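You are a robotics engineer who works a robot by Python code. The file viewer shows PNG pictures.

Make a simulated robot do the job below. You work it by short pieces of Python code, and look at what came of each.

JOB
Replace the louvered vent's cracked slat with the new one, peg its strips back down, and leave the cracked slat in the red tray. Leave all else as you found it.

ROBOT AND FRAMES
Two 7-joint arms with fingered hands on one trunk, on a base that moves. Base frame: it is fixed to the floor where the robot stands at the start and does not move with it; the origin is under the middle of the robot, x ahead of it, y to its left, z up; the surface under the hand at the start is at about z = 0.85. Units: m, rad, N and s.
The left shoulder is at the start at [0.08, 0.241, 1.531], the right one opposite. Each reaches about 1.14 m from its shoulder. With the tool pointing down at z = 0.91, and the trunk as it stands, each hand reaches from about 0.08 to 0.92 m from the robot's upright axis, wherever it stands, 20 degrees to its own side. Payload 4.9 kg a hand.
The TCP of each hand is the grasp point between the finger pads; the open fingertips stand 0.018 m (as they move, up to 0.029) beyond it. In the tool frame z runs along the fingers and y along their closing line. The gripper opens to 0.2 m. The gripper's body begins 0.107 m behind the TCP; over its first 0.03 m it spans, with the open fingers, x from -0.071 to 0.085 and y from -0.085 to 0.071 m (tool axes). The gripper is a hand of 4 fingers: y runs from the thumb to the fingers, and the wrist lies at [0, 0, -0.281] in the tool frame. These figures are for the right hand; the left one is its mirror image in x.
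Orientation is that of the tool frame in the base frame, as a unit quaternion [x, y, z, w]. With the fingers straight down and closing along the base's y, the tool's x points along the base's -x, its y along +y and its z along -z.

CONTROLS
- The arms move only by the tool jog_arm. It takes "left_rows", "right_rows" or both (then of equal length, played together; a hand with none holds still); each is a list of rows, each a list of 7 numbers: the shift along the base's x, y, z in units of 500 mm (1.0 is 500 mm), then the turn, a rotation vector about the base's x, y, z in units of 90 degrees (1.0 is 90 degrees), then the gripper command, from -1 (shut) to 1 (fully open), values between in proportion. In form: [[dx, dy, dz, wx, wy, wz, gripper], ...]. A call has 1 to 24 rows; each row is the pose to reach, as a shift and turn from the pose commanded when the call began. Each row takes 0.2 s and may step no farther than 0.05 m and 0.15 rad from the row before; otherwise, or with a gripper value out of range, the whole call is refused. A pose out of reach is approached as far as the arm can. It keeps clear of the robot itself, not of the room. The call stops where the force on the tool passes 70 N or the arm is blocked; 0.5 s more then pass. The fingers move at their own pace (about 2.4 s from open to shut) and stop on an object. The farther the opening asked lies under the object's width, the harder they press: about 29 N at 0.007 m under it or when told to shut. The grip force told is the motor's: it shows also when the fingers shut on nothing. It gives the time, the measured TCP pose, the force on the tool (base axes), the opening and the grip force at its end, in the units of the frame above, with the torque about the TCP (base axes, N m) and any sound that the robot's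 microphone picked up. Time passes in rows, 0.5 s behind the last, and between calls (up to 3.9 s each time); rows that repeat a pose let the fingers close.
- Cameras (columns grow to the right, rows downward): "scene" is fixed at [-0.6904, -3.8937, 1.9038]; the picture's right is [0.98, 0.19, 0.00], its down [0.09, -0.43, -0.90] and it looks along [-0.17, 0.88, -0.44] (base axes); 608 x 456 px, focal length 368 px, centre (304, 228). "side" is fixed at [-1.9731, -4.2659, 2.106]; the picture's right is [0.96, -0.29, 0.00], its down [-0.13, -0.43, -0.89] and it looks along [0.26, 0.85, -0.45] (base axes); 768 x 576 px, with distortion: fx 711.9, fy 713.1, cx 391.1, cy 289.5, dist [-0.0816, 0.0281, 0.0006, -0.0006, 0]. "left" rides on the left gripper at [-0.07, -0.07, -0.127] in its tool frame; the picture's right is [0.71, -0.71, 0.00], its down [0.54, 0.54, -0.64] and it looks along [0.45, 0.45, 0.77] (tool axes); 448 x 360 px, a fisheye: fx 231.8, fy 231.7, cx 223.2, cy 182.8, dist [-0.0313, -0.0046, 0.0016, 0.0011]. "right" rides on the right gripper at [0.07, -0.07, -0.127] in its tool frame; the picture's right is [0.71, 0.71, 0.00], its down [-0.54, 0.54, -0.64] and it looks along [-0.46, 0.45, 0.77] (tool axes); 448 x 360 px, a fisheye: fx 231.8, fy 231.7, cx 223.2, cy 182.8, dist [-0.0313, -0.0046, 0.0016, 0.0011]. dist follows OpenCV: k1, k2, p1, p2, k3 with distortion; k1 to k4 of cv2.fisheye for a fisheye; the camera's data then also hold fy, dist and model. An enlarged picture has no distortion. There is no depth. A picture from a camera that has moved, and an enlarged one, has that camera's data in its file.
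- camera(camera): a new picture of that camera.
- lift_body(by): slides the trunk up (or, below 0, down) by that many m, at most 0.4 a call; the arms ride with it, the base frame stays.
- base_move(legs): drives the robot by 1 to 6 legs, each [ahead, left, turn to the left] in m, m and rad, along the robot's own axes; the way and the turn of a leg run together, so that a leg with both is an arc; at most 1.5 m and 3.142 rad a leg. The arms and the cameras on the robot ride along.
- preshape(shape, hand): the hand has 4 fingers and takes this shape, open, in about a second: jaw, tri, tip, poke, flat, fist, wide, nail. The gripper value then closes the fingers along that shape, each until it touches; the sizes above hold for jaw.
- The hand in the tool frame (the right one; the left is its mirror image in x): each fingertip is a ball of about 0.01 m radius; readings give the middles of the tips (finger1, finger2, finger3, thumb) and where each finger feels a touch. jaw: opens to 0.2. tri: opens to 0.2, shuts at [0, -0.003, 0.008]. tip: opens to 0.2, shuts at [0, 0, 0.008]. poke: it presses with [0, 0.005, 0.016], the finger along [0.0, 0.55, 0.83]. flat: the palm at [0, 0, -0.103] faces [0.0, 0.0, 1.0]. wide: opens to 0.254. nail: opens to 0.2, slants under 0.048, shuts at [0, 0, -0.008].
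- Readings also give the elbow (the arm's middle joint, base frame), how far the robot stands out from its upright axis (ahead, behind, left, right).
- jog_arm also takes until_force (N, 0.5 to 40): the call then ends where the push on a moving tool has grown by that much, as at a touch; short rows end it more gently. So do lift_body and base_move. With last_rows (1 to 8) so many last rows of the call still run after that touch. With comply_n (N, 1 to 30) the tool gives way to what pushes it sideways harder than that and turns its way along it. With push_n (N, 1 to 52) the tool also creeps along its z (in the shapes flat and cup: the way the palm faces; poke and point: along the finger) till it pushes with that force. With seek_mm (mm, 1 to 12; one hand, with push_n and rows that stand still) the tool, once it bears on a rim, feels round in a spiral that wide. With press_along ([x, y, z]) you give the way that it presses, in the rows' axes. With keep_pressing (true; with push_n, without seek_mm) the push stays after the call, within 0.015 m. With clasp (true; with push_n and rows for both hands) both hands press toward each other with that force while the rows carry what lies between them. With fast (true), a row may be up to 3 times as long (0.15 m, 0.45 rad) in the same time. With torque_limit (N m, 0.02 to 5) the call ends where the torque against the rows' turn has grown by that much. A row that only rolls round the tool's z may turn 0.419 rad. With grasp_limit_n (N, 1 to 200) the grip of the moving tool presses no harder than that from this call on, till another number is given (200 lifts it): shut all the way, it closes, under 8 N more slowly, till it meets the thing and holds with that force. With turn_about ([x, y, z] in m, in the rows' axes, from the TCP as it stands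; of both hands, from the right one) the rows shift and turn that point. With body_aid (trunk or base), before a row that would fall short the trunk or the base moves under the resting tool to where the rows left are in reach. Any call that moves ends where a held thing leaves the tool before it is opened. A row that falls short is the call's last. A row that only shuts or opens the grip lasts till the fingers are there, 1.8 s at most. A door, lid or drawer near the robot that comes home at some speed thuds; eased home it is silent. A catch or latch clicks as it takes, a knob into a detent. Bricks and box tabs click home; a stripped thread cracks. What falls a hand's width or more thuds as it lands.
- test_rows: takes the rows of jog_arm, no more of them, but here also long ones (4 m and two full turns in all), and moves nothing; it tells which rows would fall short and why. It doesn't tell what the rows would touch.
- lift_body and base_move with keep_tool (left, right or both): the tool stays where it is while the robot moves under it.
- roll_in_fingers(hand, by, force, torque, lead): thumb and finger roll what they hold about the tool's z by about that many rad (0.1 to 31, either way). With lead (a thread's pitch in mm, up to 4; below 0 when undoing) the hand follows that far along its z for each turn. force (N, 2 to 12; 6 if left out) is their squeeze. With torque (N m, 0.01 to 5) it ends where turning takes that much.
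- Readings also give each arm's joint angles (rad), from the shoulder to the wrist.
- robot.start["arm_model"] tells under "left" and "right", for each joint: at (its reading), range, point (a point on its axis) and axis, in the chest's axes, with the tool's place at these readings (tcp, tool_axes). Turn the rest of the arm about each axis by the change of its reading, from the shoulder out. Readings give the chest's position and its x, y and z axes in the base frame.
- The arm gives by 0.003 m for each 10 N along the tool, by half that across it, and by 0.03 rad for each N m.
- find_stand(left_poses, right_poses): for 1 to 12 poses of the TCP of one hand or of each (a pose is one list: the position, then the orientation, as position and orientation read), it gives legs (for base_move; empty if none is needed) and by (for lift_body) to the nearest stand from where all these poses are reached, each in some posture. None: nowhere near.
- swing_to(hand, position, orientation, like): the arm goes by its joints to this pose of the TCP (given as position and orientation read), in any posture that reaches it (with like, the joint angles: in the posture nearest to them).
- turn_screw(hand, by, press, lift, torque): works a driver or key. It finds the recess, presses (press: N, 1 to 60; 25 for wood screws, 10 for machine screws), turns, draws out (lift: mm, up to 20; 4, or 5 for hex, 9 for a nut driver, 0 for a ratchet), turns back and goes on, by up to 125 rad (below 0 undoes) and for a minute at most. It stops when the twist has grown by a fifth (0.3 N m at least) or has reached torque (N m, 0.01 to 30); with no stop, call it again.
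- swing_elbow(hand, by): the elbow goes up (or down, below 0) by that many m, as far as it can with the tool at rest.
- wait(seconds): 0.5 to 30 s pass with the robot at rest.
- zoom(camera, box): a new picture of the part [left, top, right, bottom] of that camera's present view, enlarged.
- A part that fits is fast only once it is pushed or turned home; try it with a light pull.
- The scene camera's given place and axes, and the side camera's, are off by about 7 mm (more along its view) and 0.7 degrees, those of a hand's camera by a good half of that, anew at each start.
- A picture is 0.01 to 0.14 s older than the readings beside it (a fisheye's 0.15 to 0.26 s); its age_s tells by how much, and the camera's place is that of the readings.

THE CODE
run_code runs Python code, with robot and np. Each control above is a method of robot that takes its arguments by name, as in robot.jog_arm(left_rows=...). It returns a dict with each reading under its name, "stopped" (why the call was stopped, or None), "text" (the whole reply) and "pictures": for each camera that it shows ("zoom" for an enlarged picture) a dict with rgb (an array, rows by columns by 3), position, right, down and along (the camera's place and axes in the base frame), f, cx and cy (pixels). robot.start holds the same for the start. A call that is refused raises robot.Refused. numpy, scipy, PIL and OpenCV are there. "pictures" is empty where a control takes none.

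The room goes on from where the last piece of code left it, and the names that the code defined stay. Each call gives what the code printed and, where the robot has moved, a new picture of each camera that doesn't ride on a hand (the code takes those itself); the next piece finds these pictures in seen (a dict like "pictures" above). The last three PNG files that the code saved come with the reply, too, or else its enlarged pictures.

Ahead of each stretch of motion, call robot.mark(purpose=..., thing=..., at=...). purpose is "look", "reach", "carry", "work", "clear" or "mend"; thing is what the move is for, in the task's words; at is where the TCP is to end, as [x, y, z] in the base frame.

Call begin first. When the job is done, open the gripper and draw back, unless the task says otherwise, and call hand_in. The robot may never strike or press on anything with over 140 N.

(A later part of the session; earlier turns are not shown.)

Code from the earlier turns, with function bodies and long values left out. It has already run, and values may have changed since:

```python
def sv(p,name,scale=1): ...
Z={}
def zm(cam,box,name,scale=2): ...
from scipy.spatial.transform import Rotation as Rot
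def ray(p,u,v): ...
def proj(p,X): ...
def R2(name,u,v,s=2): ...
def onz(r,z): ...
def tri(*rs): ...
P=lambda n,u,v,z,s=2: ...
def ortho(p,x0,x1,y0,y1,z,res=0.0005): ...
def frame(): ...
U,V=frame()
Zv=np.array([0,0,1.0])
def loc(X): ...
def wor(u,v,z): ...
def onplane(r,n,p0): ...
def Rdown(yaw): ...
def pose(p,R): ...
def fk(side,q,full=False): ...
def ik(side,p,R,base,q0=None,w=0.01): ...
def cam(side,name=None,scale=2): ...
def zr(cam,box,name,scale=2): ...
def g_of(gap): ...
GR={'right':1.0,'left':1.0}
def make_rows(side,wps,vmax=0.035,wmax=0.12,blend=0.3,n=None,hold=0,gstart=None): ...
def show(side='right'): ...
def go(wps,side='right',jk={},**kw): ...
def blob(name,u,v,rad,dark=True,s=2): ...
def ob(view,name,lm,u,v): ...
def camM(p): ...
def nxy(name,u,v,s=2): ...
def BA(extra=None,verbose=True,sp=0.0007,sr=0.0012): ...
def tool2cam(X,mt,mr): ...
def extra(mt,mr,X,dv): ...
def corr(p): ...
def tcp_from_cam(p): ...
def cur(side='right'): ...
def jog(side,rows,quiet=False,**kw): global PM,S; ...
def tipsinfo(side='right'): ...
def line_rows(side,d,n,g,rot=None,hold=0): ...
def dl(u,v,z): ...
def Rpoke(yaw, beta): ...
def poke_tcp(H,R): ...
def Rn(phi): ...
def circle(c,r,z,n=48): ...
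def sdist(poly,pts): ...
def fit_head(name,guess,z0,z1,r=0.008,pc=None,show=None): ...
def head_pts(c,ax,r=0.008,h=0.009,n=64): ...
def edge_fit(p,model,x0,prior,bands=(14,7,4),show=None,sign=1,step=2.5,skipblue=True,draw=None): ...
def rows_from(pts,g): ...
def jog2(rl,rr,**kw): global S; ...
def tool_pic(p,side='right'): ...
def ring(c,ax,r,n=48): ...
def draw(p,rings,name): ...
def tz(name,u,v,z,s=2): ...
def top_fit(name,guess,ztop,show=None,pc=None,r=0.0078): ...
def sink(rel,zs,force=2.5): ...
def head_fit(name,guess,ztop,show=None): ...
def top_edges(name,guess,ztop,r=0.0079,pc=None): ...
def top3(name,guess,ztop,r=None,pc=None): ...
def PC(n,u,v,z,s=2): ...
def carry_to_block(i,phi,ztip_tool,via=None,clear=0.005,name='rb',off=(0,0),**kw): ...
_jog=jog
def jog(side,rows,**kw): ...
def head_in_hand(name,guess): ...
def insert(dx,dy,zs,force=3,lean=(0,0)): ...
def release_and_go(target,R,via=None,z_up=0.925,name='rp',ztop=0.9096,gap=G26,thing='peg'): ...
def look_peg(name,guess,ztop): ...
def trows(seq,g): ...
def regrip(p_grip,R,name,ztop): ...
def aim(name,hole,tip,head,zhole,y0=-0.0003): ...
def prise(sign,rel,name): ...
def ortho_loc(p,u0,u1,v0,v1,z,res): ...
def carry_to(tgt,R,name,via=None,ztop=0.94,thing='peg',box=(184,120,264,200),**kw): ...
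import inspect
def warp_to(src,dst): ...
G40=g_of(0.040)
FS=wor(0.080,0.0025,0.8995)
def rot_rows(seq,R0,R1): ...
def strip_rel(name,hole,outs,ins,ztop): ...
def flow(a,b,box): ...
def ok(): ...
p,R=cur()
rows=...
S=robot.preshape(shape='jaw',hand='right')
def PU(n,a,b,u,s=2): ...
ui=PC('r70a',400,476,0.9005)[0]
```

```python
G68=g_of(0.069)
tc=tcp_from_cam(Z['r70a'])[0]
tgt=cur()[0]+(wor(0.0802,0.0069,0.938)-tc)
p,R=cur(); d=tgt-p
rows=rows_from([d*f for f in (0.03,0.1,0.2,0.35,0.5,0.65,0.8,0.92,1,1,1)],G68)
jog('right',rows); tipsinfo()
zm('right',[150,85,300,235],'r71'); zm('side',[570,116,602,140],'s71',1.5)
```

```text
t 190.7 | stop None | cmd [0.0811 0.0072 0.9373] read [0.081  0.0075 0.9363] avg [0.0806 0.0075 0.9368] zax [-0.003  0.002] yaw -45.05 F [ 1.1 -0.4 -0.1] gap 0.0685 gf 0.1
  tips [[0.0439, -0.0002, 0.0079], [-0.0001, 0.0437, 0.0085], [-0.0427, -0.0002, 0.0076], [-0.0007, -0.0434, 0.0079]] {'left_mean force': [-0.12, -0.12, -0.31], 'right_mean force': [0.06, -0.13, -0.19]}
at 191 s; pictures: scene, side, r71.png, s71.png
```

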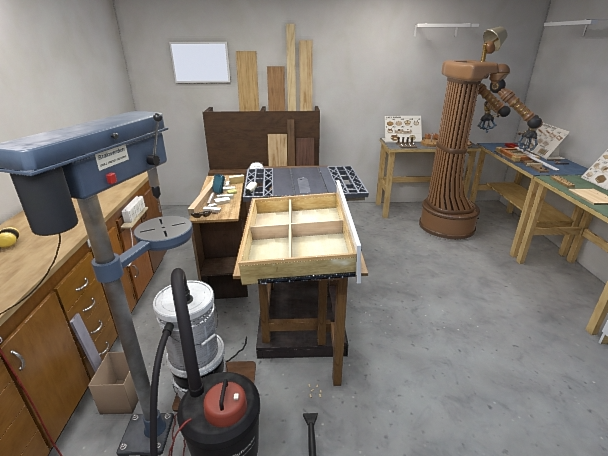

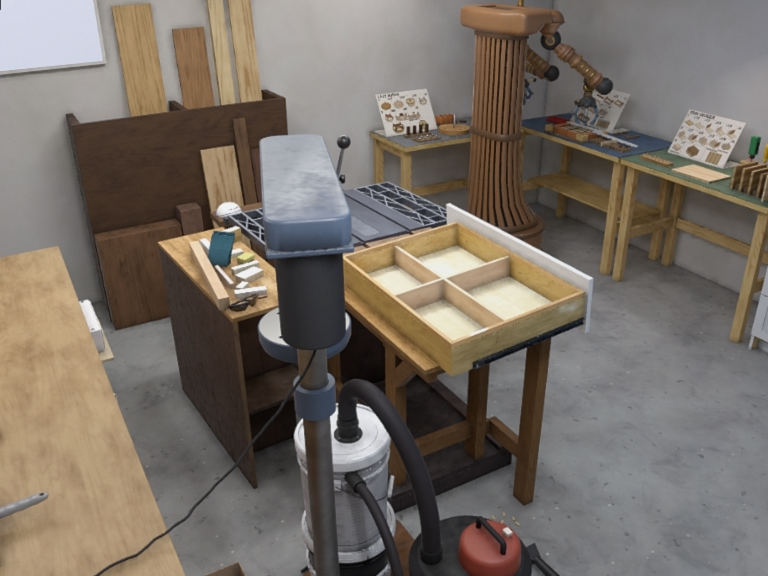

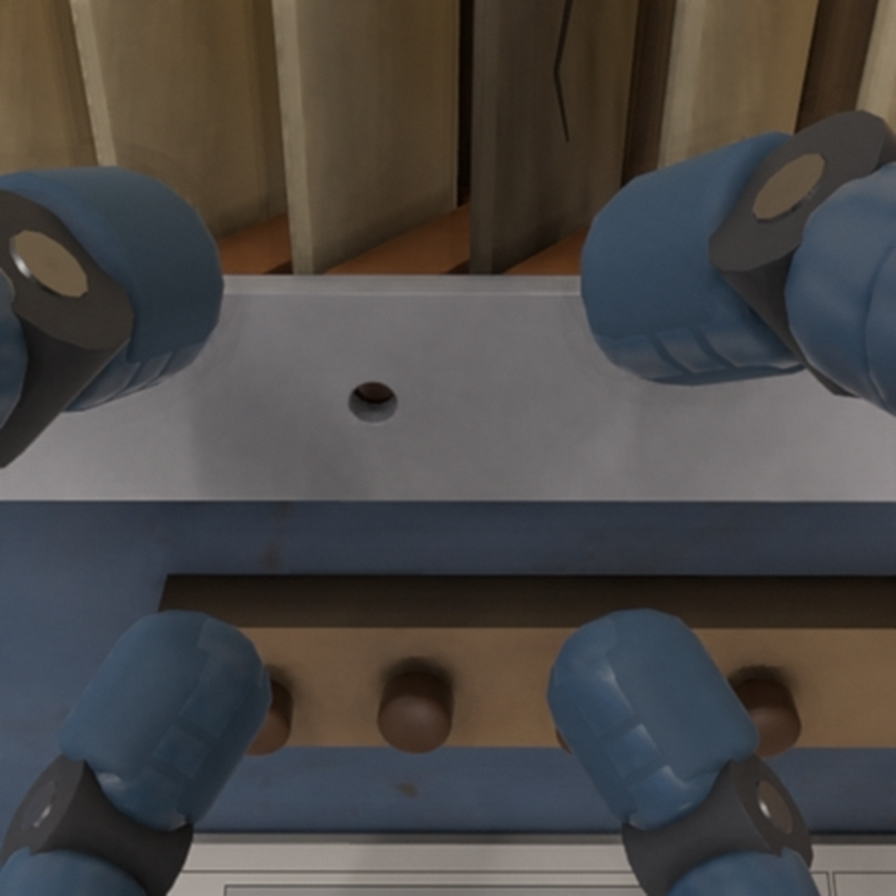

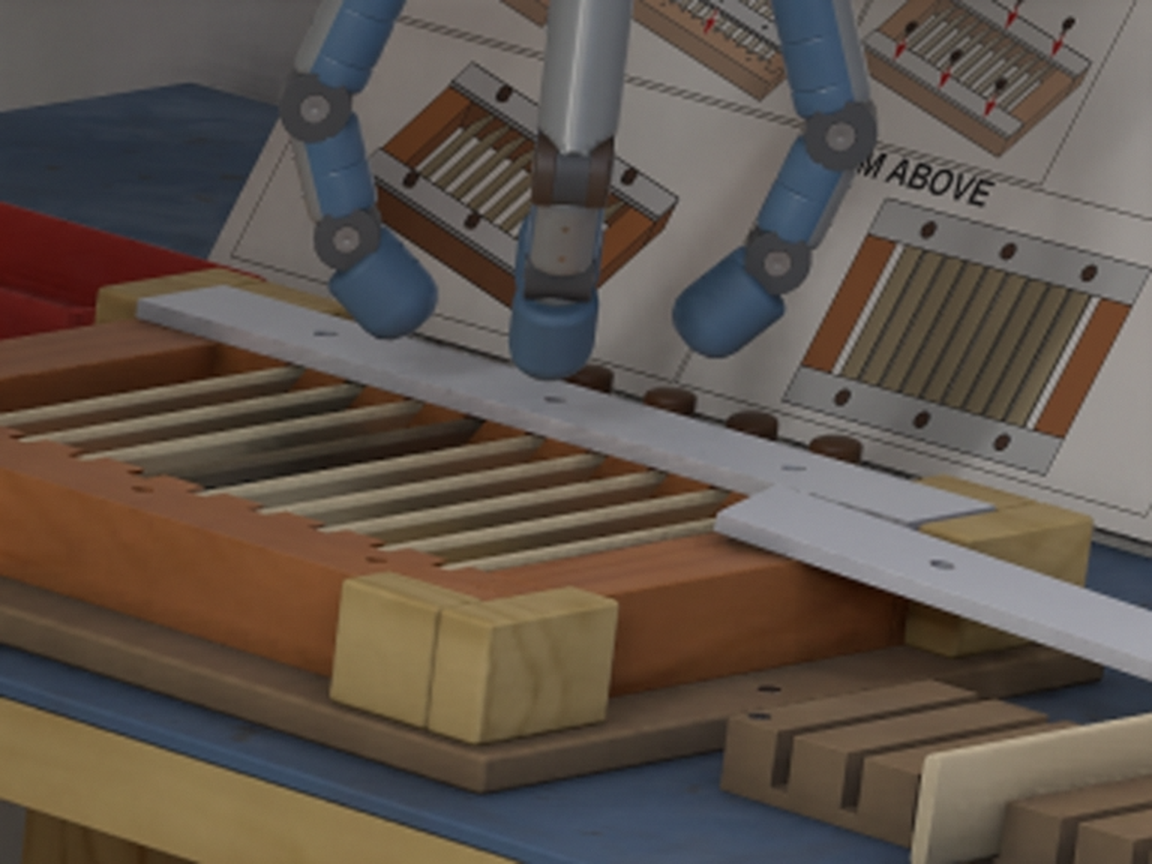

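```python
h,uc=strip_rel('r71',(373,401),[(10,500),(450,500),(890,501)],[(230,294),(400,294),(575,294)],0.9005)
zc=0.5*(cur()[0][2]+PM[2])
d0=dl(uc,h[1]+0.0048,0); dz=0.9093-zc; print(d0@U,d0@V,dz)
r=jog('right',rows_from([d0*0.7+Zv*dz*0.2,d0+Zv*dz*0.5,d0+Zv*dz*0.75,d0+Zv*dz*0.92,d0+Zv*dz,d0+Zv*dz],G68),until_force=3.0); tipsinfo()
zm('right',[150,85,300,235],'r72'); zm('side',[572,120,596,138],'s72',1.5)
```

```text
hole [-0.0004 -0.0051 -0.0364] edges at v=0 0.0182 -0.018 width 0.0362 slope deg [0.16 0.04] tc [0.0802 0.0075 0.9374]
7.662921258096494e-05 -0.0003249705511706811 -0.027640265284280208
t 192.3 | stop None | cmd [0.0809 0.0071 0.9094] read [0.0814 0.008  0.9093] avg [0.0818 0.0075 0.9095] zax [-0.003  0.002] yaw -45.05 F [0.3 0.2 2.9] gap 0.0684 gf 0.1
  tips [[0.0439, -0.0002, 0.0079], [-0.0001, 0.0437, 0.0085], [-0.0427, -0.0002, 0.0076], [0.0002, -0.0437, 0.0083]] {'right_touch': [[0.0461, 0.0048, 0.0178], None, None, [-0.0066, -0.0466, 0.0189]]}
at 192 s; pictures: scene, side, r72.png, s72.png
```

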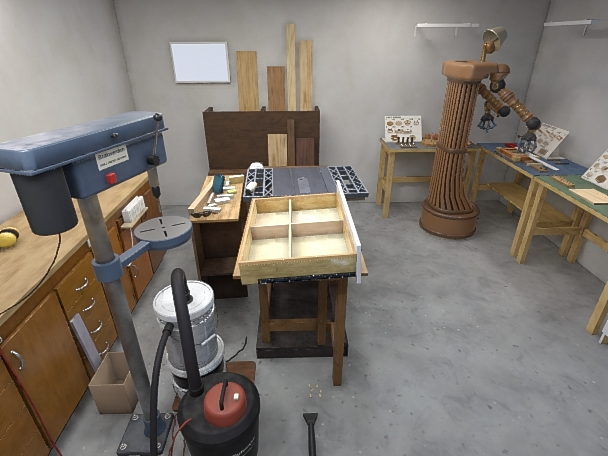

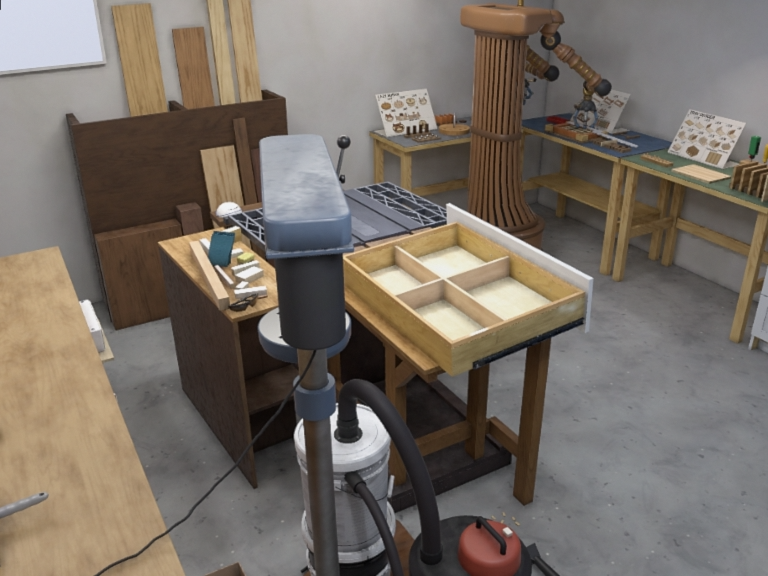

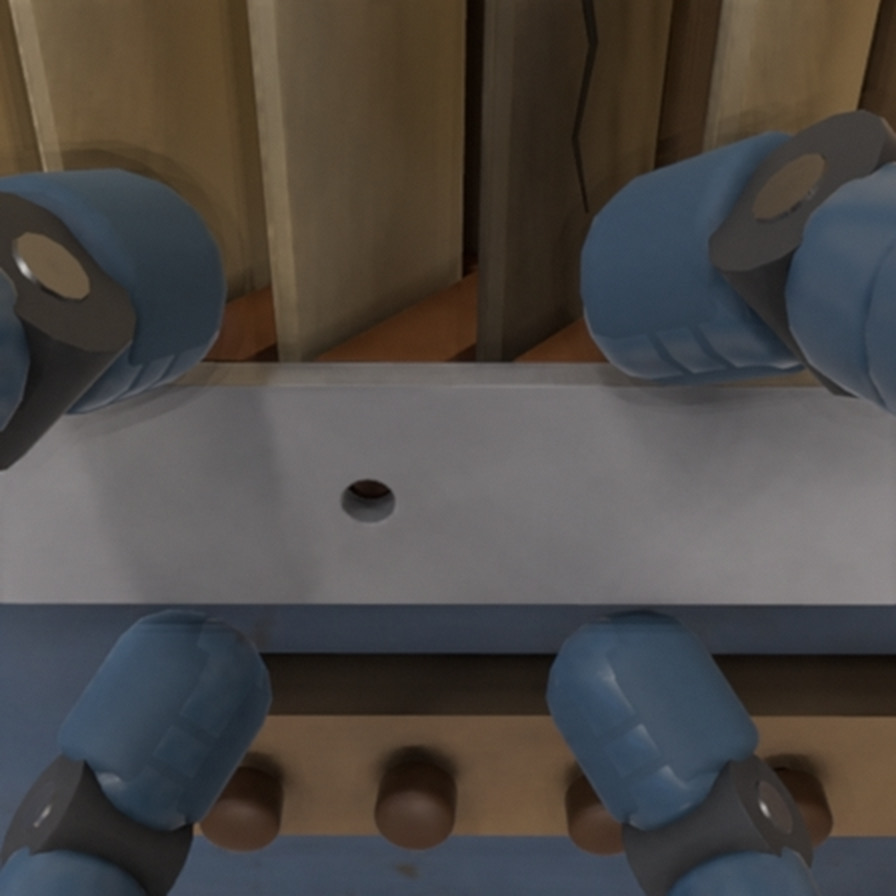

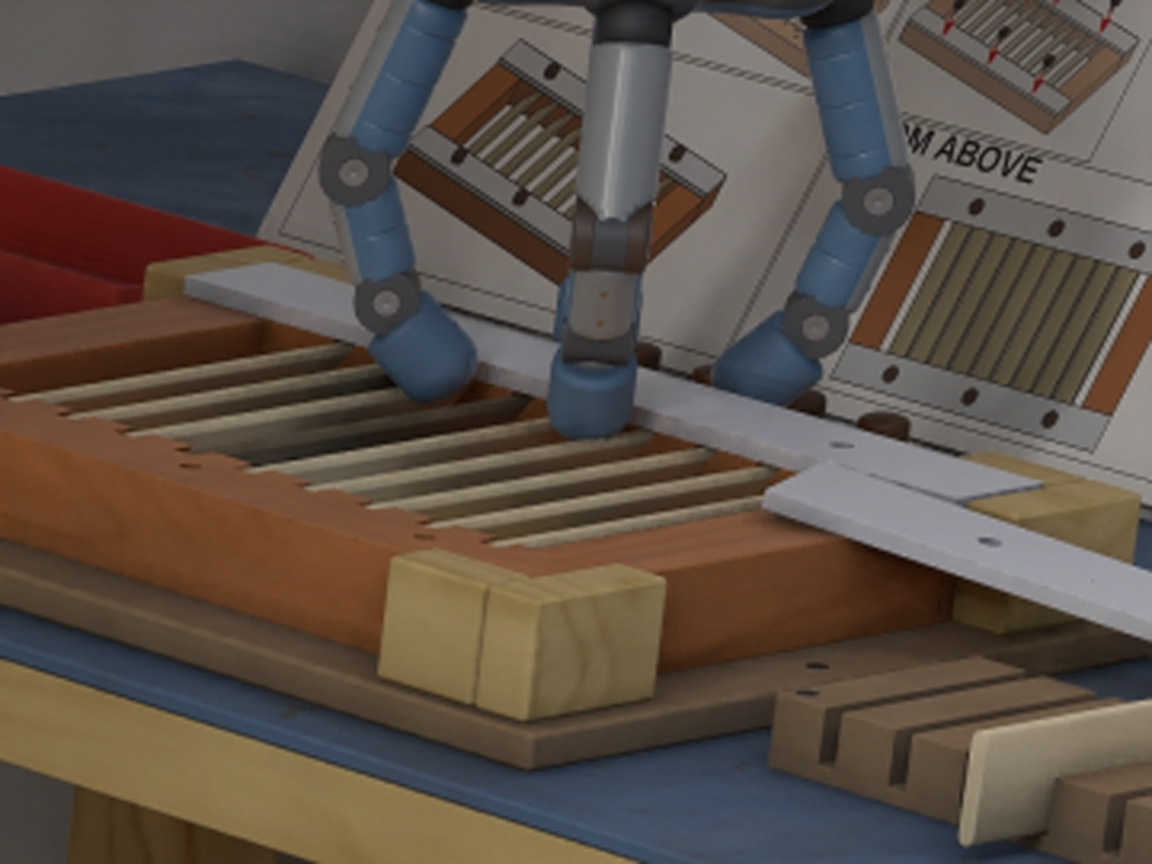

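```python
_jog('right',[[0,0,0,0,0,0,-1.0]]*2,grasp_limit_n=6); tipsinfo()
zm('right',[150,85,300,235],'r73a')
robot.mark(purpose='carry',thing='far strip',at=list(wor(0.25,-0.32,0.875)))
if ok():
    jog('right',rows_from([Zv*0.002,Zv*0.005,Zv*0.007,Zv*0.007],-1.0)); tipsinfo()
zm('right',[150,85,300,235],'r73'); zm('side',[570,118,602,142],'s73',1.5)
```

```text
t 193.6 | stop None | cmd [0.0809 0.0071 0.9094] read [0.0821 0.0085 0.907 ] avg [0.0814 0.0072 0.9079] zax [-0.003  0.002] yaw -45.05 F [ 0.2  0.6 -0.2] gap 0.0551 gf 5.5
  tips [[0.0352, -0.0023, 0.0072], [-0.0008, 0.0352, 0.0075], [-0.0347, 0.002, 0.0063], [-0.0002, -0.036, 0.0072]] {'left_mean force': [0.01, 0.05, 0.03], 'right_mean force': [-0.27, -0.07, 0.37], 'right_touch': [[0.0288, 0.0043, 0.0084], [0.004, 0.0294, 0.0077], [-0.0287, -0.0035, 0.0071], [-0.0055, -0.0301, 0.008]]}
t 194.7 | stop None | cmd [0.0809 0.0071 0.9164] read [0.0817 0.0079 0.9147] avg [0.0814 0.0077 0.9149] zax [-0.003  0.004] yaw -45.05 F [-0.4 -0.6 -1.6] gap 0.055 gf 6.0
  tips [[0.0356, -0.0024, 0.0081], [-0.0008, 0.0352, 0.0075], [-0.0349, 0.0015, 0.0073], [-0.0002, -0.036, 0.0072]] {'right_touch': [[0.0305, 0.0038, 0.0089], [0.0035, 0.0298, 0.0077], [-0.0292, -0.0041, 0.0074], [-0.0045, -0.031, 0.0099]]}
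at 195 s; pictures: scene, side, r73a.png, r73.png, s73.png
```

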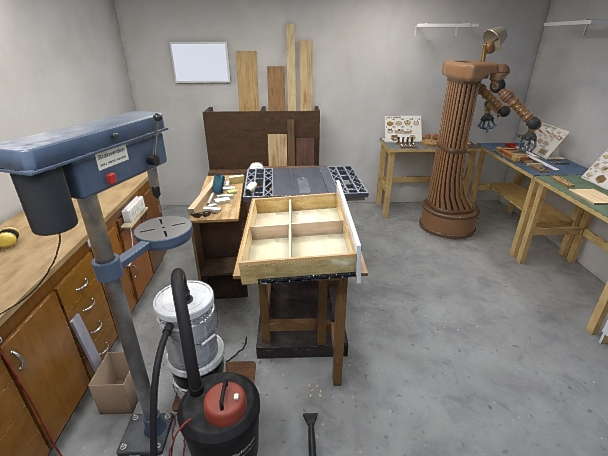

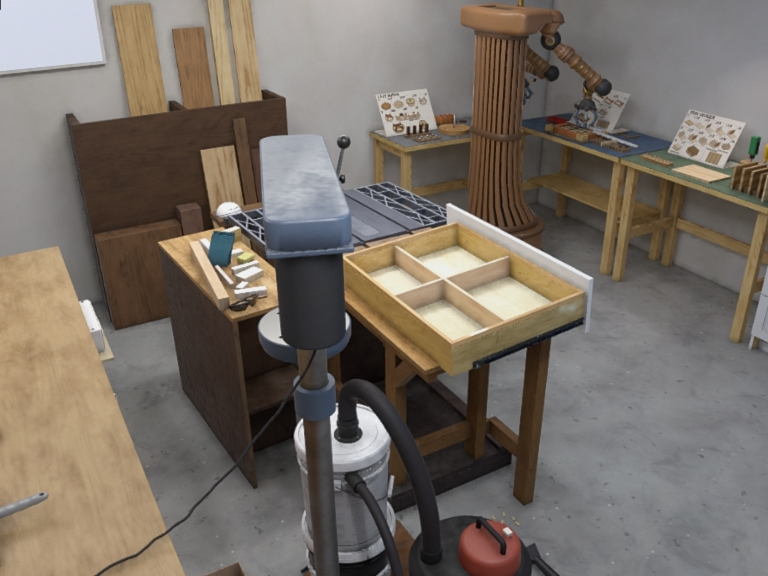

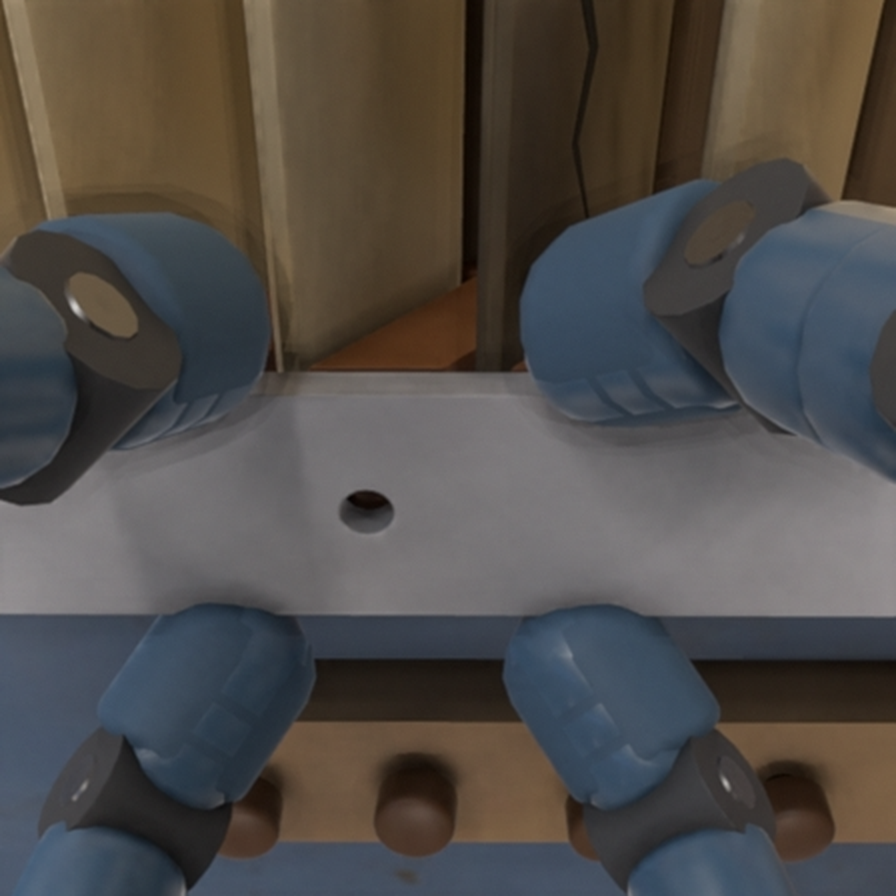

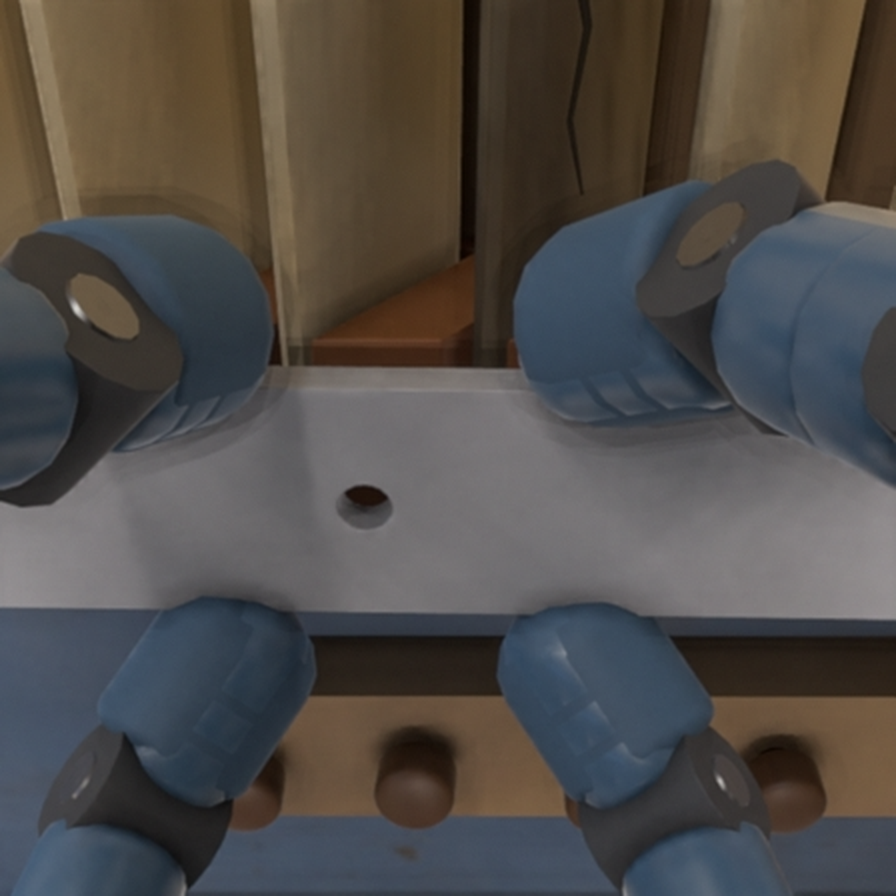

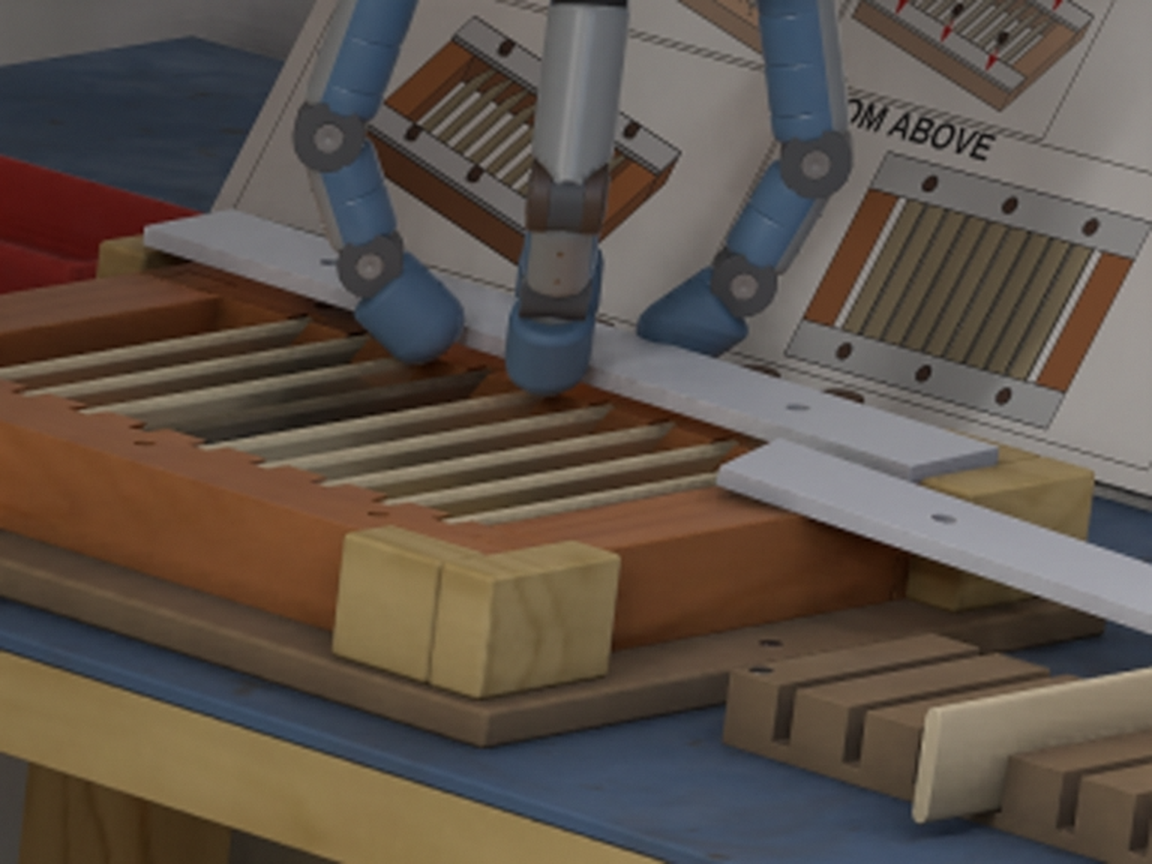

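```python
def PS(n,a,b,z,s): return loc(onz(ray(Z[n],(a+0.5)/s-0.5,(b+0.5)/s-0.5),z))
n='s61b'; s=1.2
ref=PS(n,470,330,0.881,s); off=np.array([-0.030,-0.4406,0.881])-ref; print('off',off)
print('rack corners',PS(n,503,457,0.85,s)+off,PS(n,667,425,0.85,s)+off,PS(n,508,397,0.872,s)+off)
print('block bottom',PS(n,133,180,0.8625,s)+off,PS(n,232,163,0.8625,s)+off,'plate',PS(n,252,198,0.85,s)+off)
for nm,q in dict(Rnear_r=(597,206),Rnear_l=(564,196),Rfar_r=(842,158),Lnear_r=(357,136),Lnear_l=(325,127),Lfar_r=(599,89),sheet=(295,100)).items(): print(nm,PS(n,q[0],q[1],0.85,s)+off)
for z in (0.862,0.866,0.87): print(z,PS(n,597,170,z,s)+off)
print('hand cam',PC('r70',248,407,0.85),PC('r70',268,405,0.85),PC('r70',250,420,0.866),PC('r70',268,418,0.866),PC('r70',310,425,0.852)) if False else None
```

```text
off [-0.012   0.0018  0.    ]
rack corners [-0.0552 -0.4861  0.85  ] [ 0.0257 -0.4857  0.85  ] [-0.0582 -0.487   0.872 ]
block bottom [ 0.0721 -0.18    0.8625] [ 0.1222 -0.1805  0.8625] plate [ 0.1282 -0.1871  0.85  ]
Rnear_r [ 0.2311 -0.26    0.85  ]
Rnear_l [ 0.2314 -0.2435  0.85  ]
Rfar_r [ 0.3646 -0.2563  0.85  ]
Lnear_r [ 0.2302 -0.1408  0.85  ]
Lnear_l [ 0.2297 -0.1249  0.85  ]
Lfar_r [ 0.3641 -0.136   0.85  ]
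sheet [ 0.2502 -0.0895  0.85  ]
0.862 [ 0.2342 -0.2548  0.862 ]
0.866 [ 0.2219 -0.2655  0.866 ]
0.87 [ 0.2096 -0.2763  0.87  ]
at 195 s; pictures: none, as the robot has not moved
```

```python
def tiltU(deg,R): return Rot.from_rotvec(U*np.radians(deg))*R
RF=tiltU(2.6,Rn(-45)); PF=wor(0.262,-0.310,0.872)
robot.mark(purpose='carry',thing='far strip',at=list(PF))
p,R=cur()
rows=make_rows('right',[(p+Zv*0.024+dl(0.003,0,0),R),(wor(0.17,-0.17,0.945),Rn(-45)),(wor(0.255,-0.305,0.925),RF),(PF+Zv*0.014,RF)],vmax=0.032,hold=2)
print(len(rows),robot.test_rows(right_rows=rows)['text'])
jog('right',rows); tipsinfo()
cam('right','r74'); zm('side',[602,120,646,153],'s74',1.5)
```

```text
17 every row is in reach
right fingertips at the last pose, as now bent (base frame): [[0.989, -0.185, 0.879], [1.039, -0.173, 0.88], [1.05, -0.219, 0.878], [1.001, -0.232, 0.878]]
t 195.9 | stop stopped in row 4 (right hand): the held thing left the tool; the commanded pose is now the measured one | cmd [ 0.262 -0.31   0.886] read [ 0.0961 -0.0158  0.9398] avg [ 0.0949 -0.0163  0.9401] zax [-0.002  0.001] yaw -45.05 F [-0.4  1.3 -0.5] gap 0.0531 gf 5.3
  tips [[0.0321, -0.0021, 0.0079], [-0.0016, 0.0307, 0.0065], [-0.0276, -0.0001, 0.0045], [-0.0001, -0.0325, 0.0063]] {'right_touch': [[0.0283, 0.0029, 0.0176], [0.0037, 0.0288, 0.0163], None, None]}
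at 196 s; pictures: scene, side, r74.png, s74.png
```

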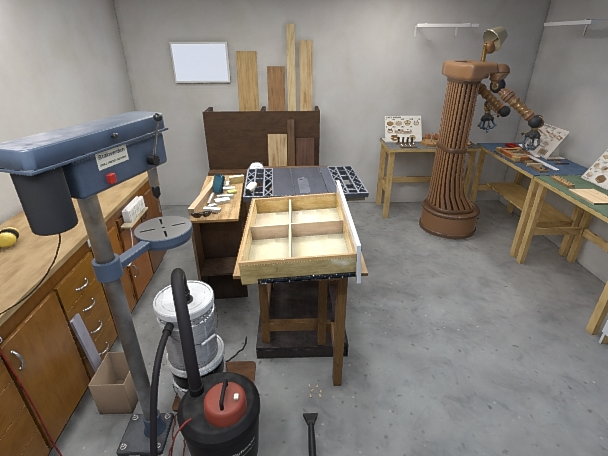

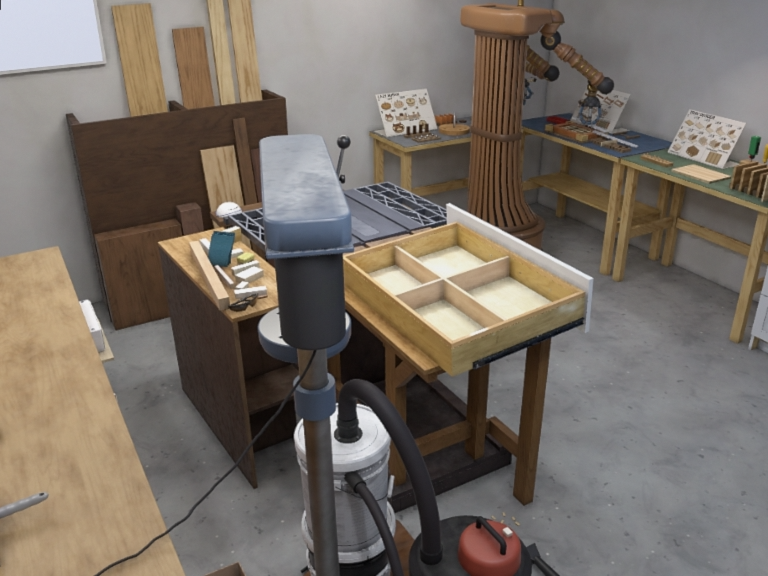

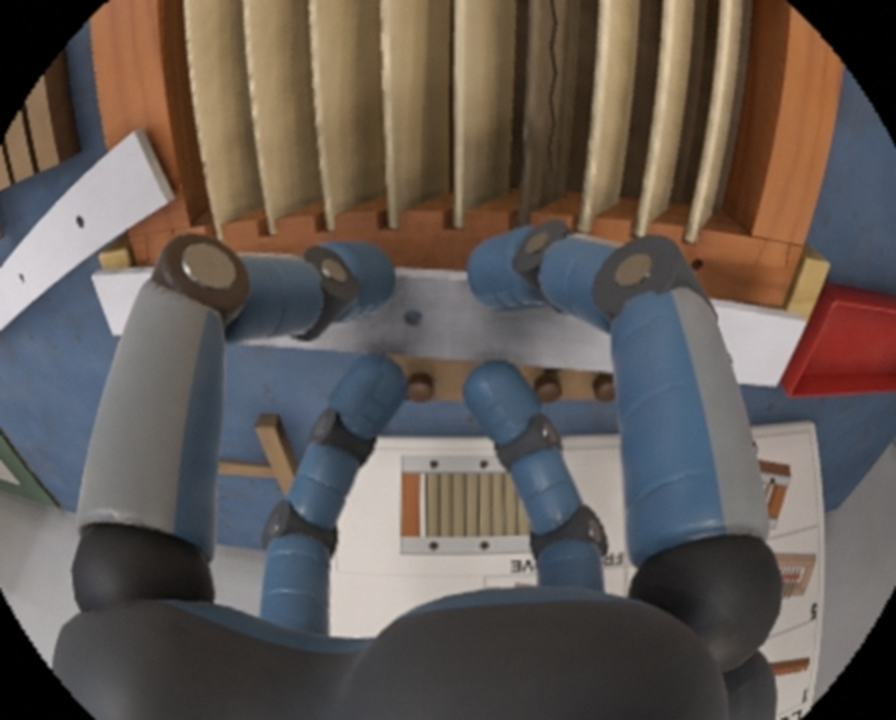

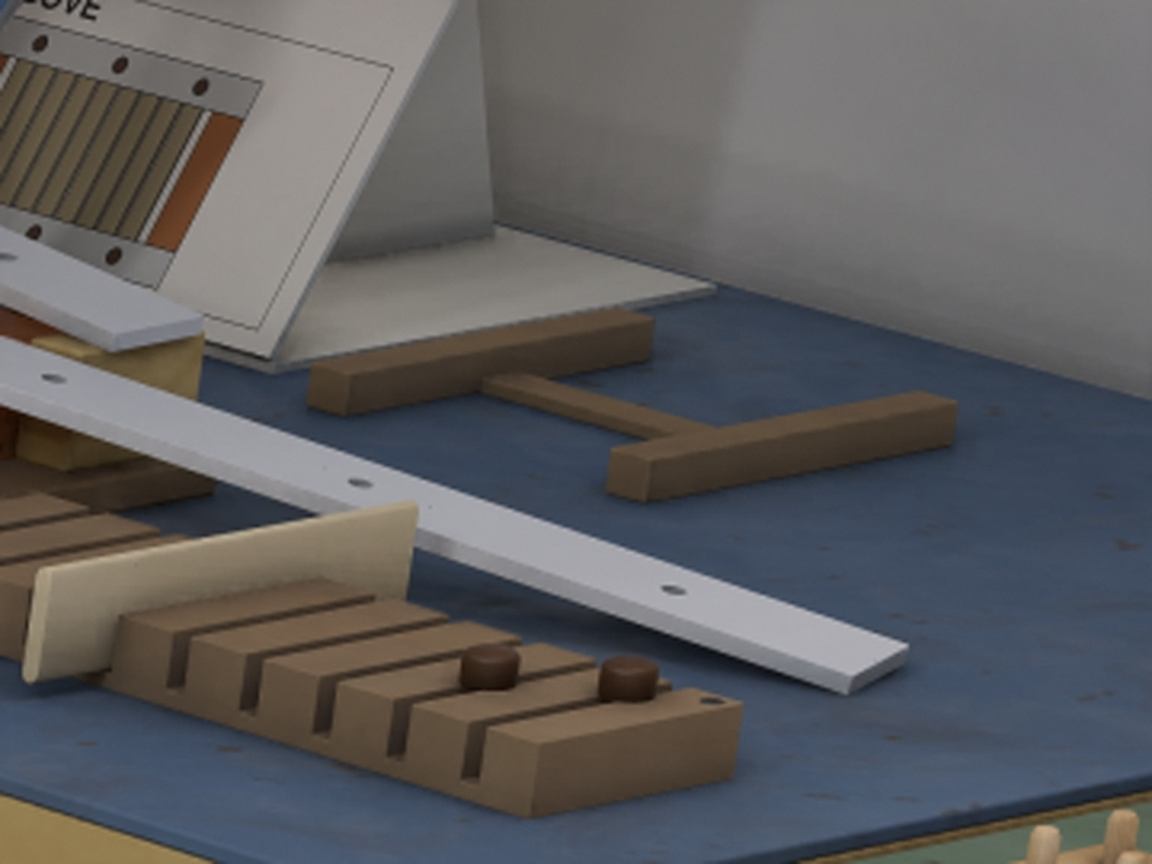

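```python
S=robot.wait(seconds=0.5); tipsinfo(); print(S['right_finger_gap'],[ (k,S[k]) for k in S if 'sound' in k or 'hear' in k]); print(S['text'][-200:])
cam('right','r75'); zm('side',[566,114,610,147],'s75',1.5); zm('scene',[495,132,545,170],'c75',1.5)
```

```text
tips [[0.0321, -0.0021, 0.0079], [-0.0016, 0.0307, 0.0065], [-0.0276, -0.0001, 0.0045], [-0.0001, -0.0325, 0.0063]] {'left_mean force': [0.13, -0.11, 0.06], 'right_mean force': [-0.1, 0.16, -0.67], 'right_touch': [[0.0287, 0.0024, 0.0172], [0.0046, 0.0285, 0.0174], None, None]}
0.0531 []
 heading: [0.1646, 0.0429, 0.275]
stands out: [0.675, 0.3, 0.46, 0.578]
chest position: [0.1737, 0.0413, 1.5318]
chest axes: [[0.9622, 0.2722, -0.004], [-0.2722, 0.9622, 0.001], [0.0041, 0.0002, 1.0]]
at 200 s; pictures: scene, side, r75.png, s75.png, c75.png
```

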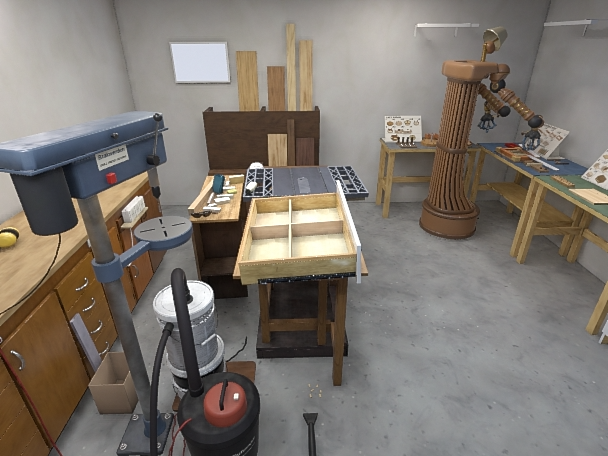

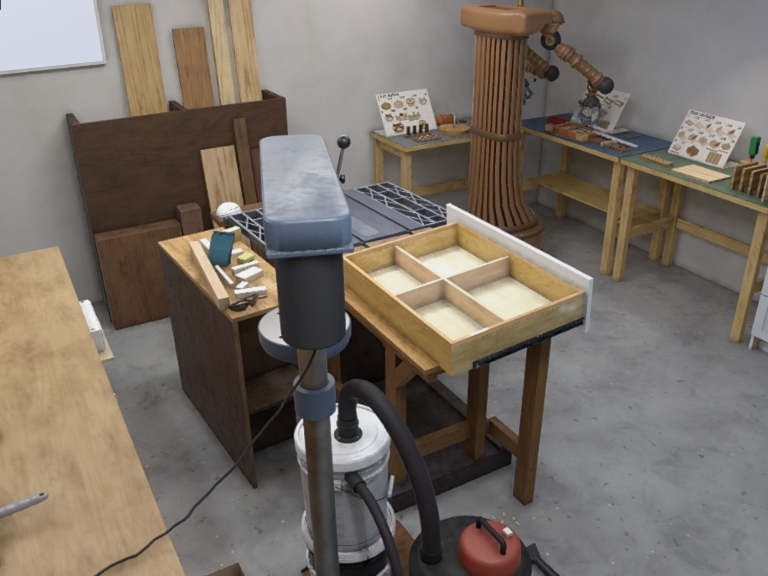

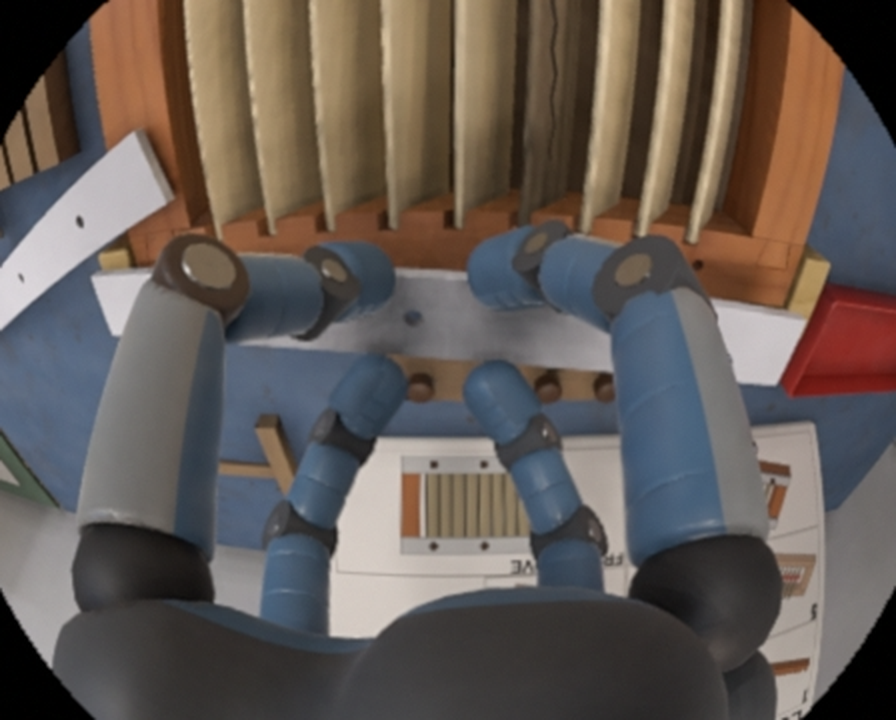

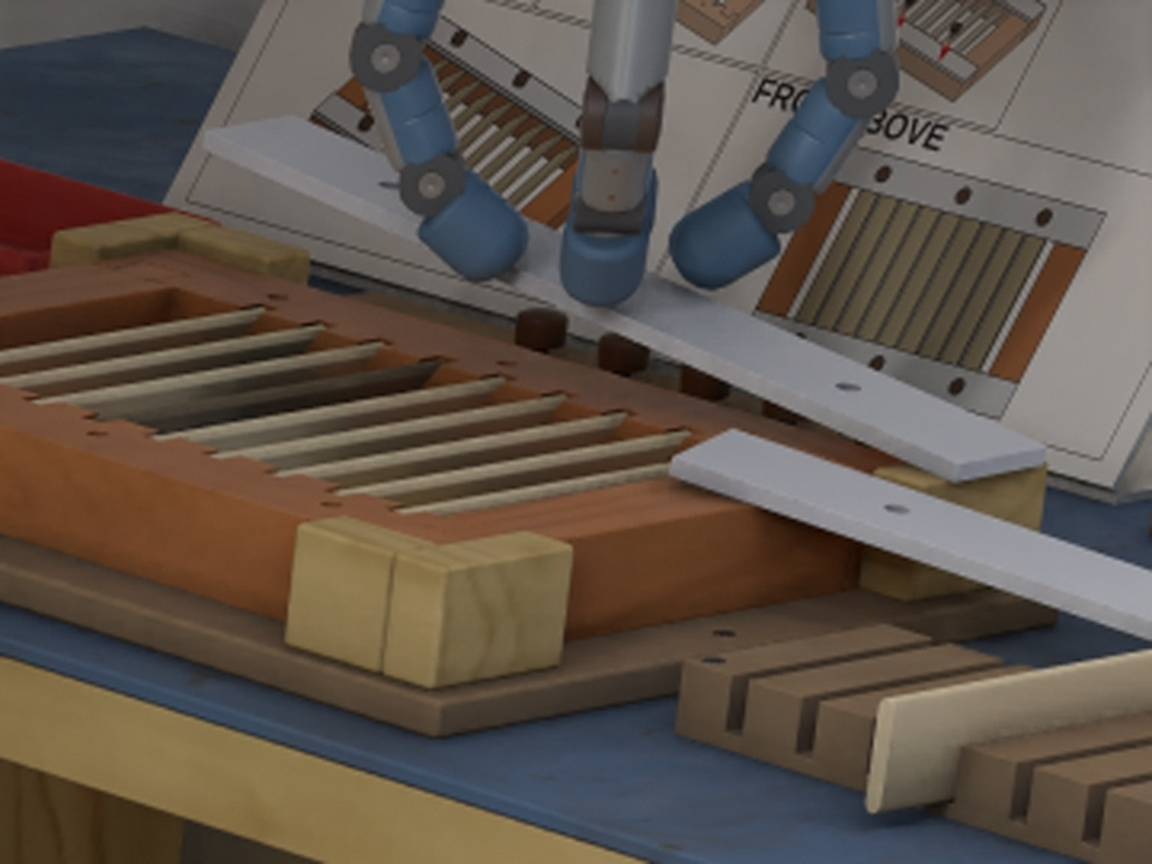

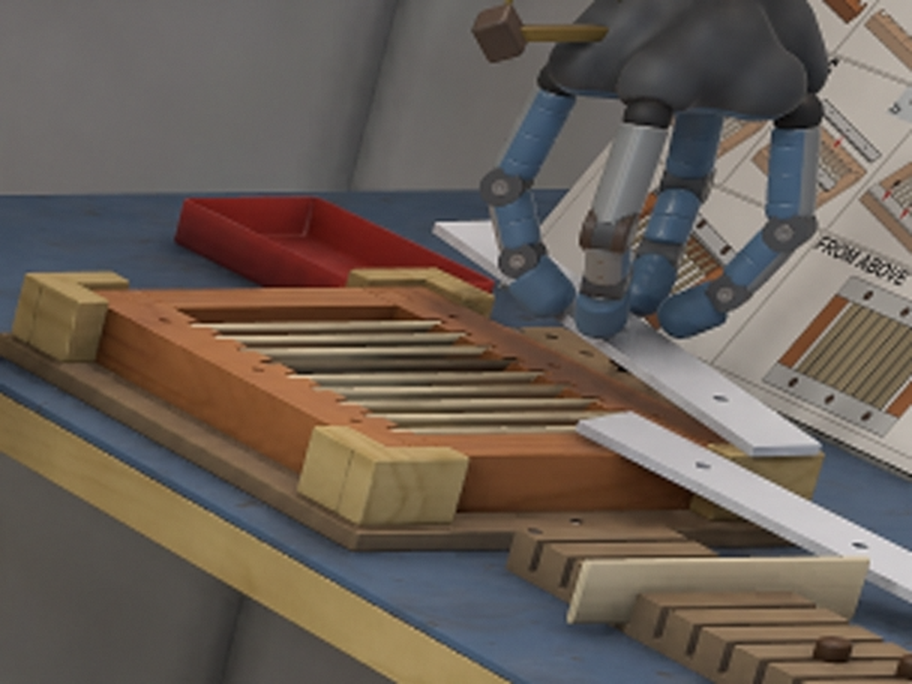

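```python
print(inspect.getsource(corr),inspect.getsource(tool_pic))
p=corr(Z['r75'])
def PF_(n,a,b,z,s=2): return loc(onz(ray(corr(Z[n]),(a+0.5)/s-0.5,(b+0.5)/s-0.5),z))
tc,Rc=tcp_from_cam(Z['r75']); print(loc(tc))
print('nails',[loc(tc+Rc.apply(q)) for q in ([0.0287,0.0024,0.0172],[0.0046,0.0285,0.0174])])
for nm,q,z in (('R near',(93,274),0.9035),('R far',(117,337),0.9035),('L near',(808,319),0.941),('L far',(777,386),0.941),('hole',(413,317),0.922),('Lblock near inner',(806,245),0.8995),('Lblock near outer',(829,259),0.8995),('Rblock near outer',(99,254),0.8995),('Rblock near inner',(127,247),0.8995),('hole FL',(698,264),0.8965),('ramp near',(138,130),0.905),('ramp far',(176,199),0.905)):
    print(nm,PF_('r75',q[0],q[1],z))
zm('right',[30,100,130,200],'r75a'); zm('right',[330,105,430,205],'r75b')
```

```text
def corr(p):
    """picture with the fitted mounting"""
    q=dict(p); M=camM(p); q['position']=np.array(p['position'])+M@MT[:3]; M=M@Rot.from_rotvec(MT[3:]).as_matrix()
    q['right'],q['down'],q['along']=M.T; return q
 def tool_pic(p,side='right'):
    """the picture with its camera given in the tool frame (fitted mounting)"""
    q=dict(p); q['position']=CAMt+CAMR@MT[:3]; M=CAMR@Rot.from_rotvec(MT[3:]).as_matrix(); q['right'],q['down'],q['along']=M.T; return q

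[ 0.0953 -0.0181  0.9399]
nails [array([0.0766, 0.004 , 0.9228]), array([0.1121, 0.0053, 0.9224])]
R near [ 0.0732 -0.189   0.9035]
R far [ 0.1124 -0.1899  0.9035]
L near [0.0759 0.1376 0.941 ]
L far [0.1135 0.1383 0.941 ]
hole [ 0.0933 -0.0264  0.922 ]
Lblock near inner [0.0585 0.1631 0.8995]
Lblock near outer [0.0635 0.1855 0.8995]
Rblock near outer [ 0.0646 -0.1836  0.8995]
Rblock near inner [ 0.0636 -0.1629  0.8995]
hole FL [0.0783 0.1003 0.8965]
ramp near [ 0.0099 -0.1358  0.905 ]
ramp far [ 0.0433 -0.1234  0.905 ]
at 203 s; pictures: r75a.png, r75b.png
```

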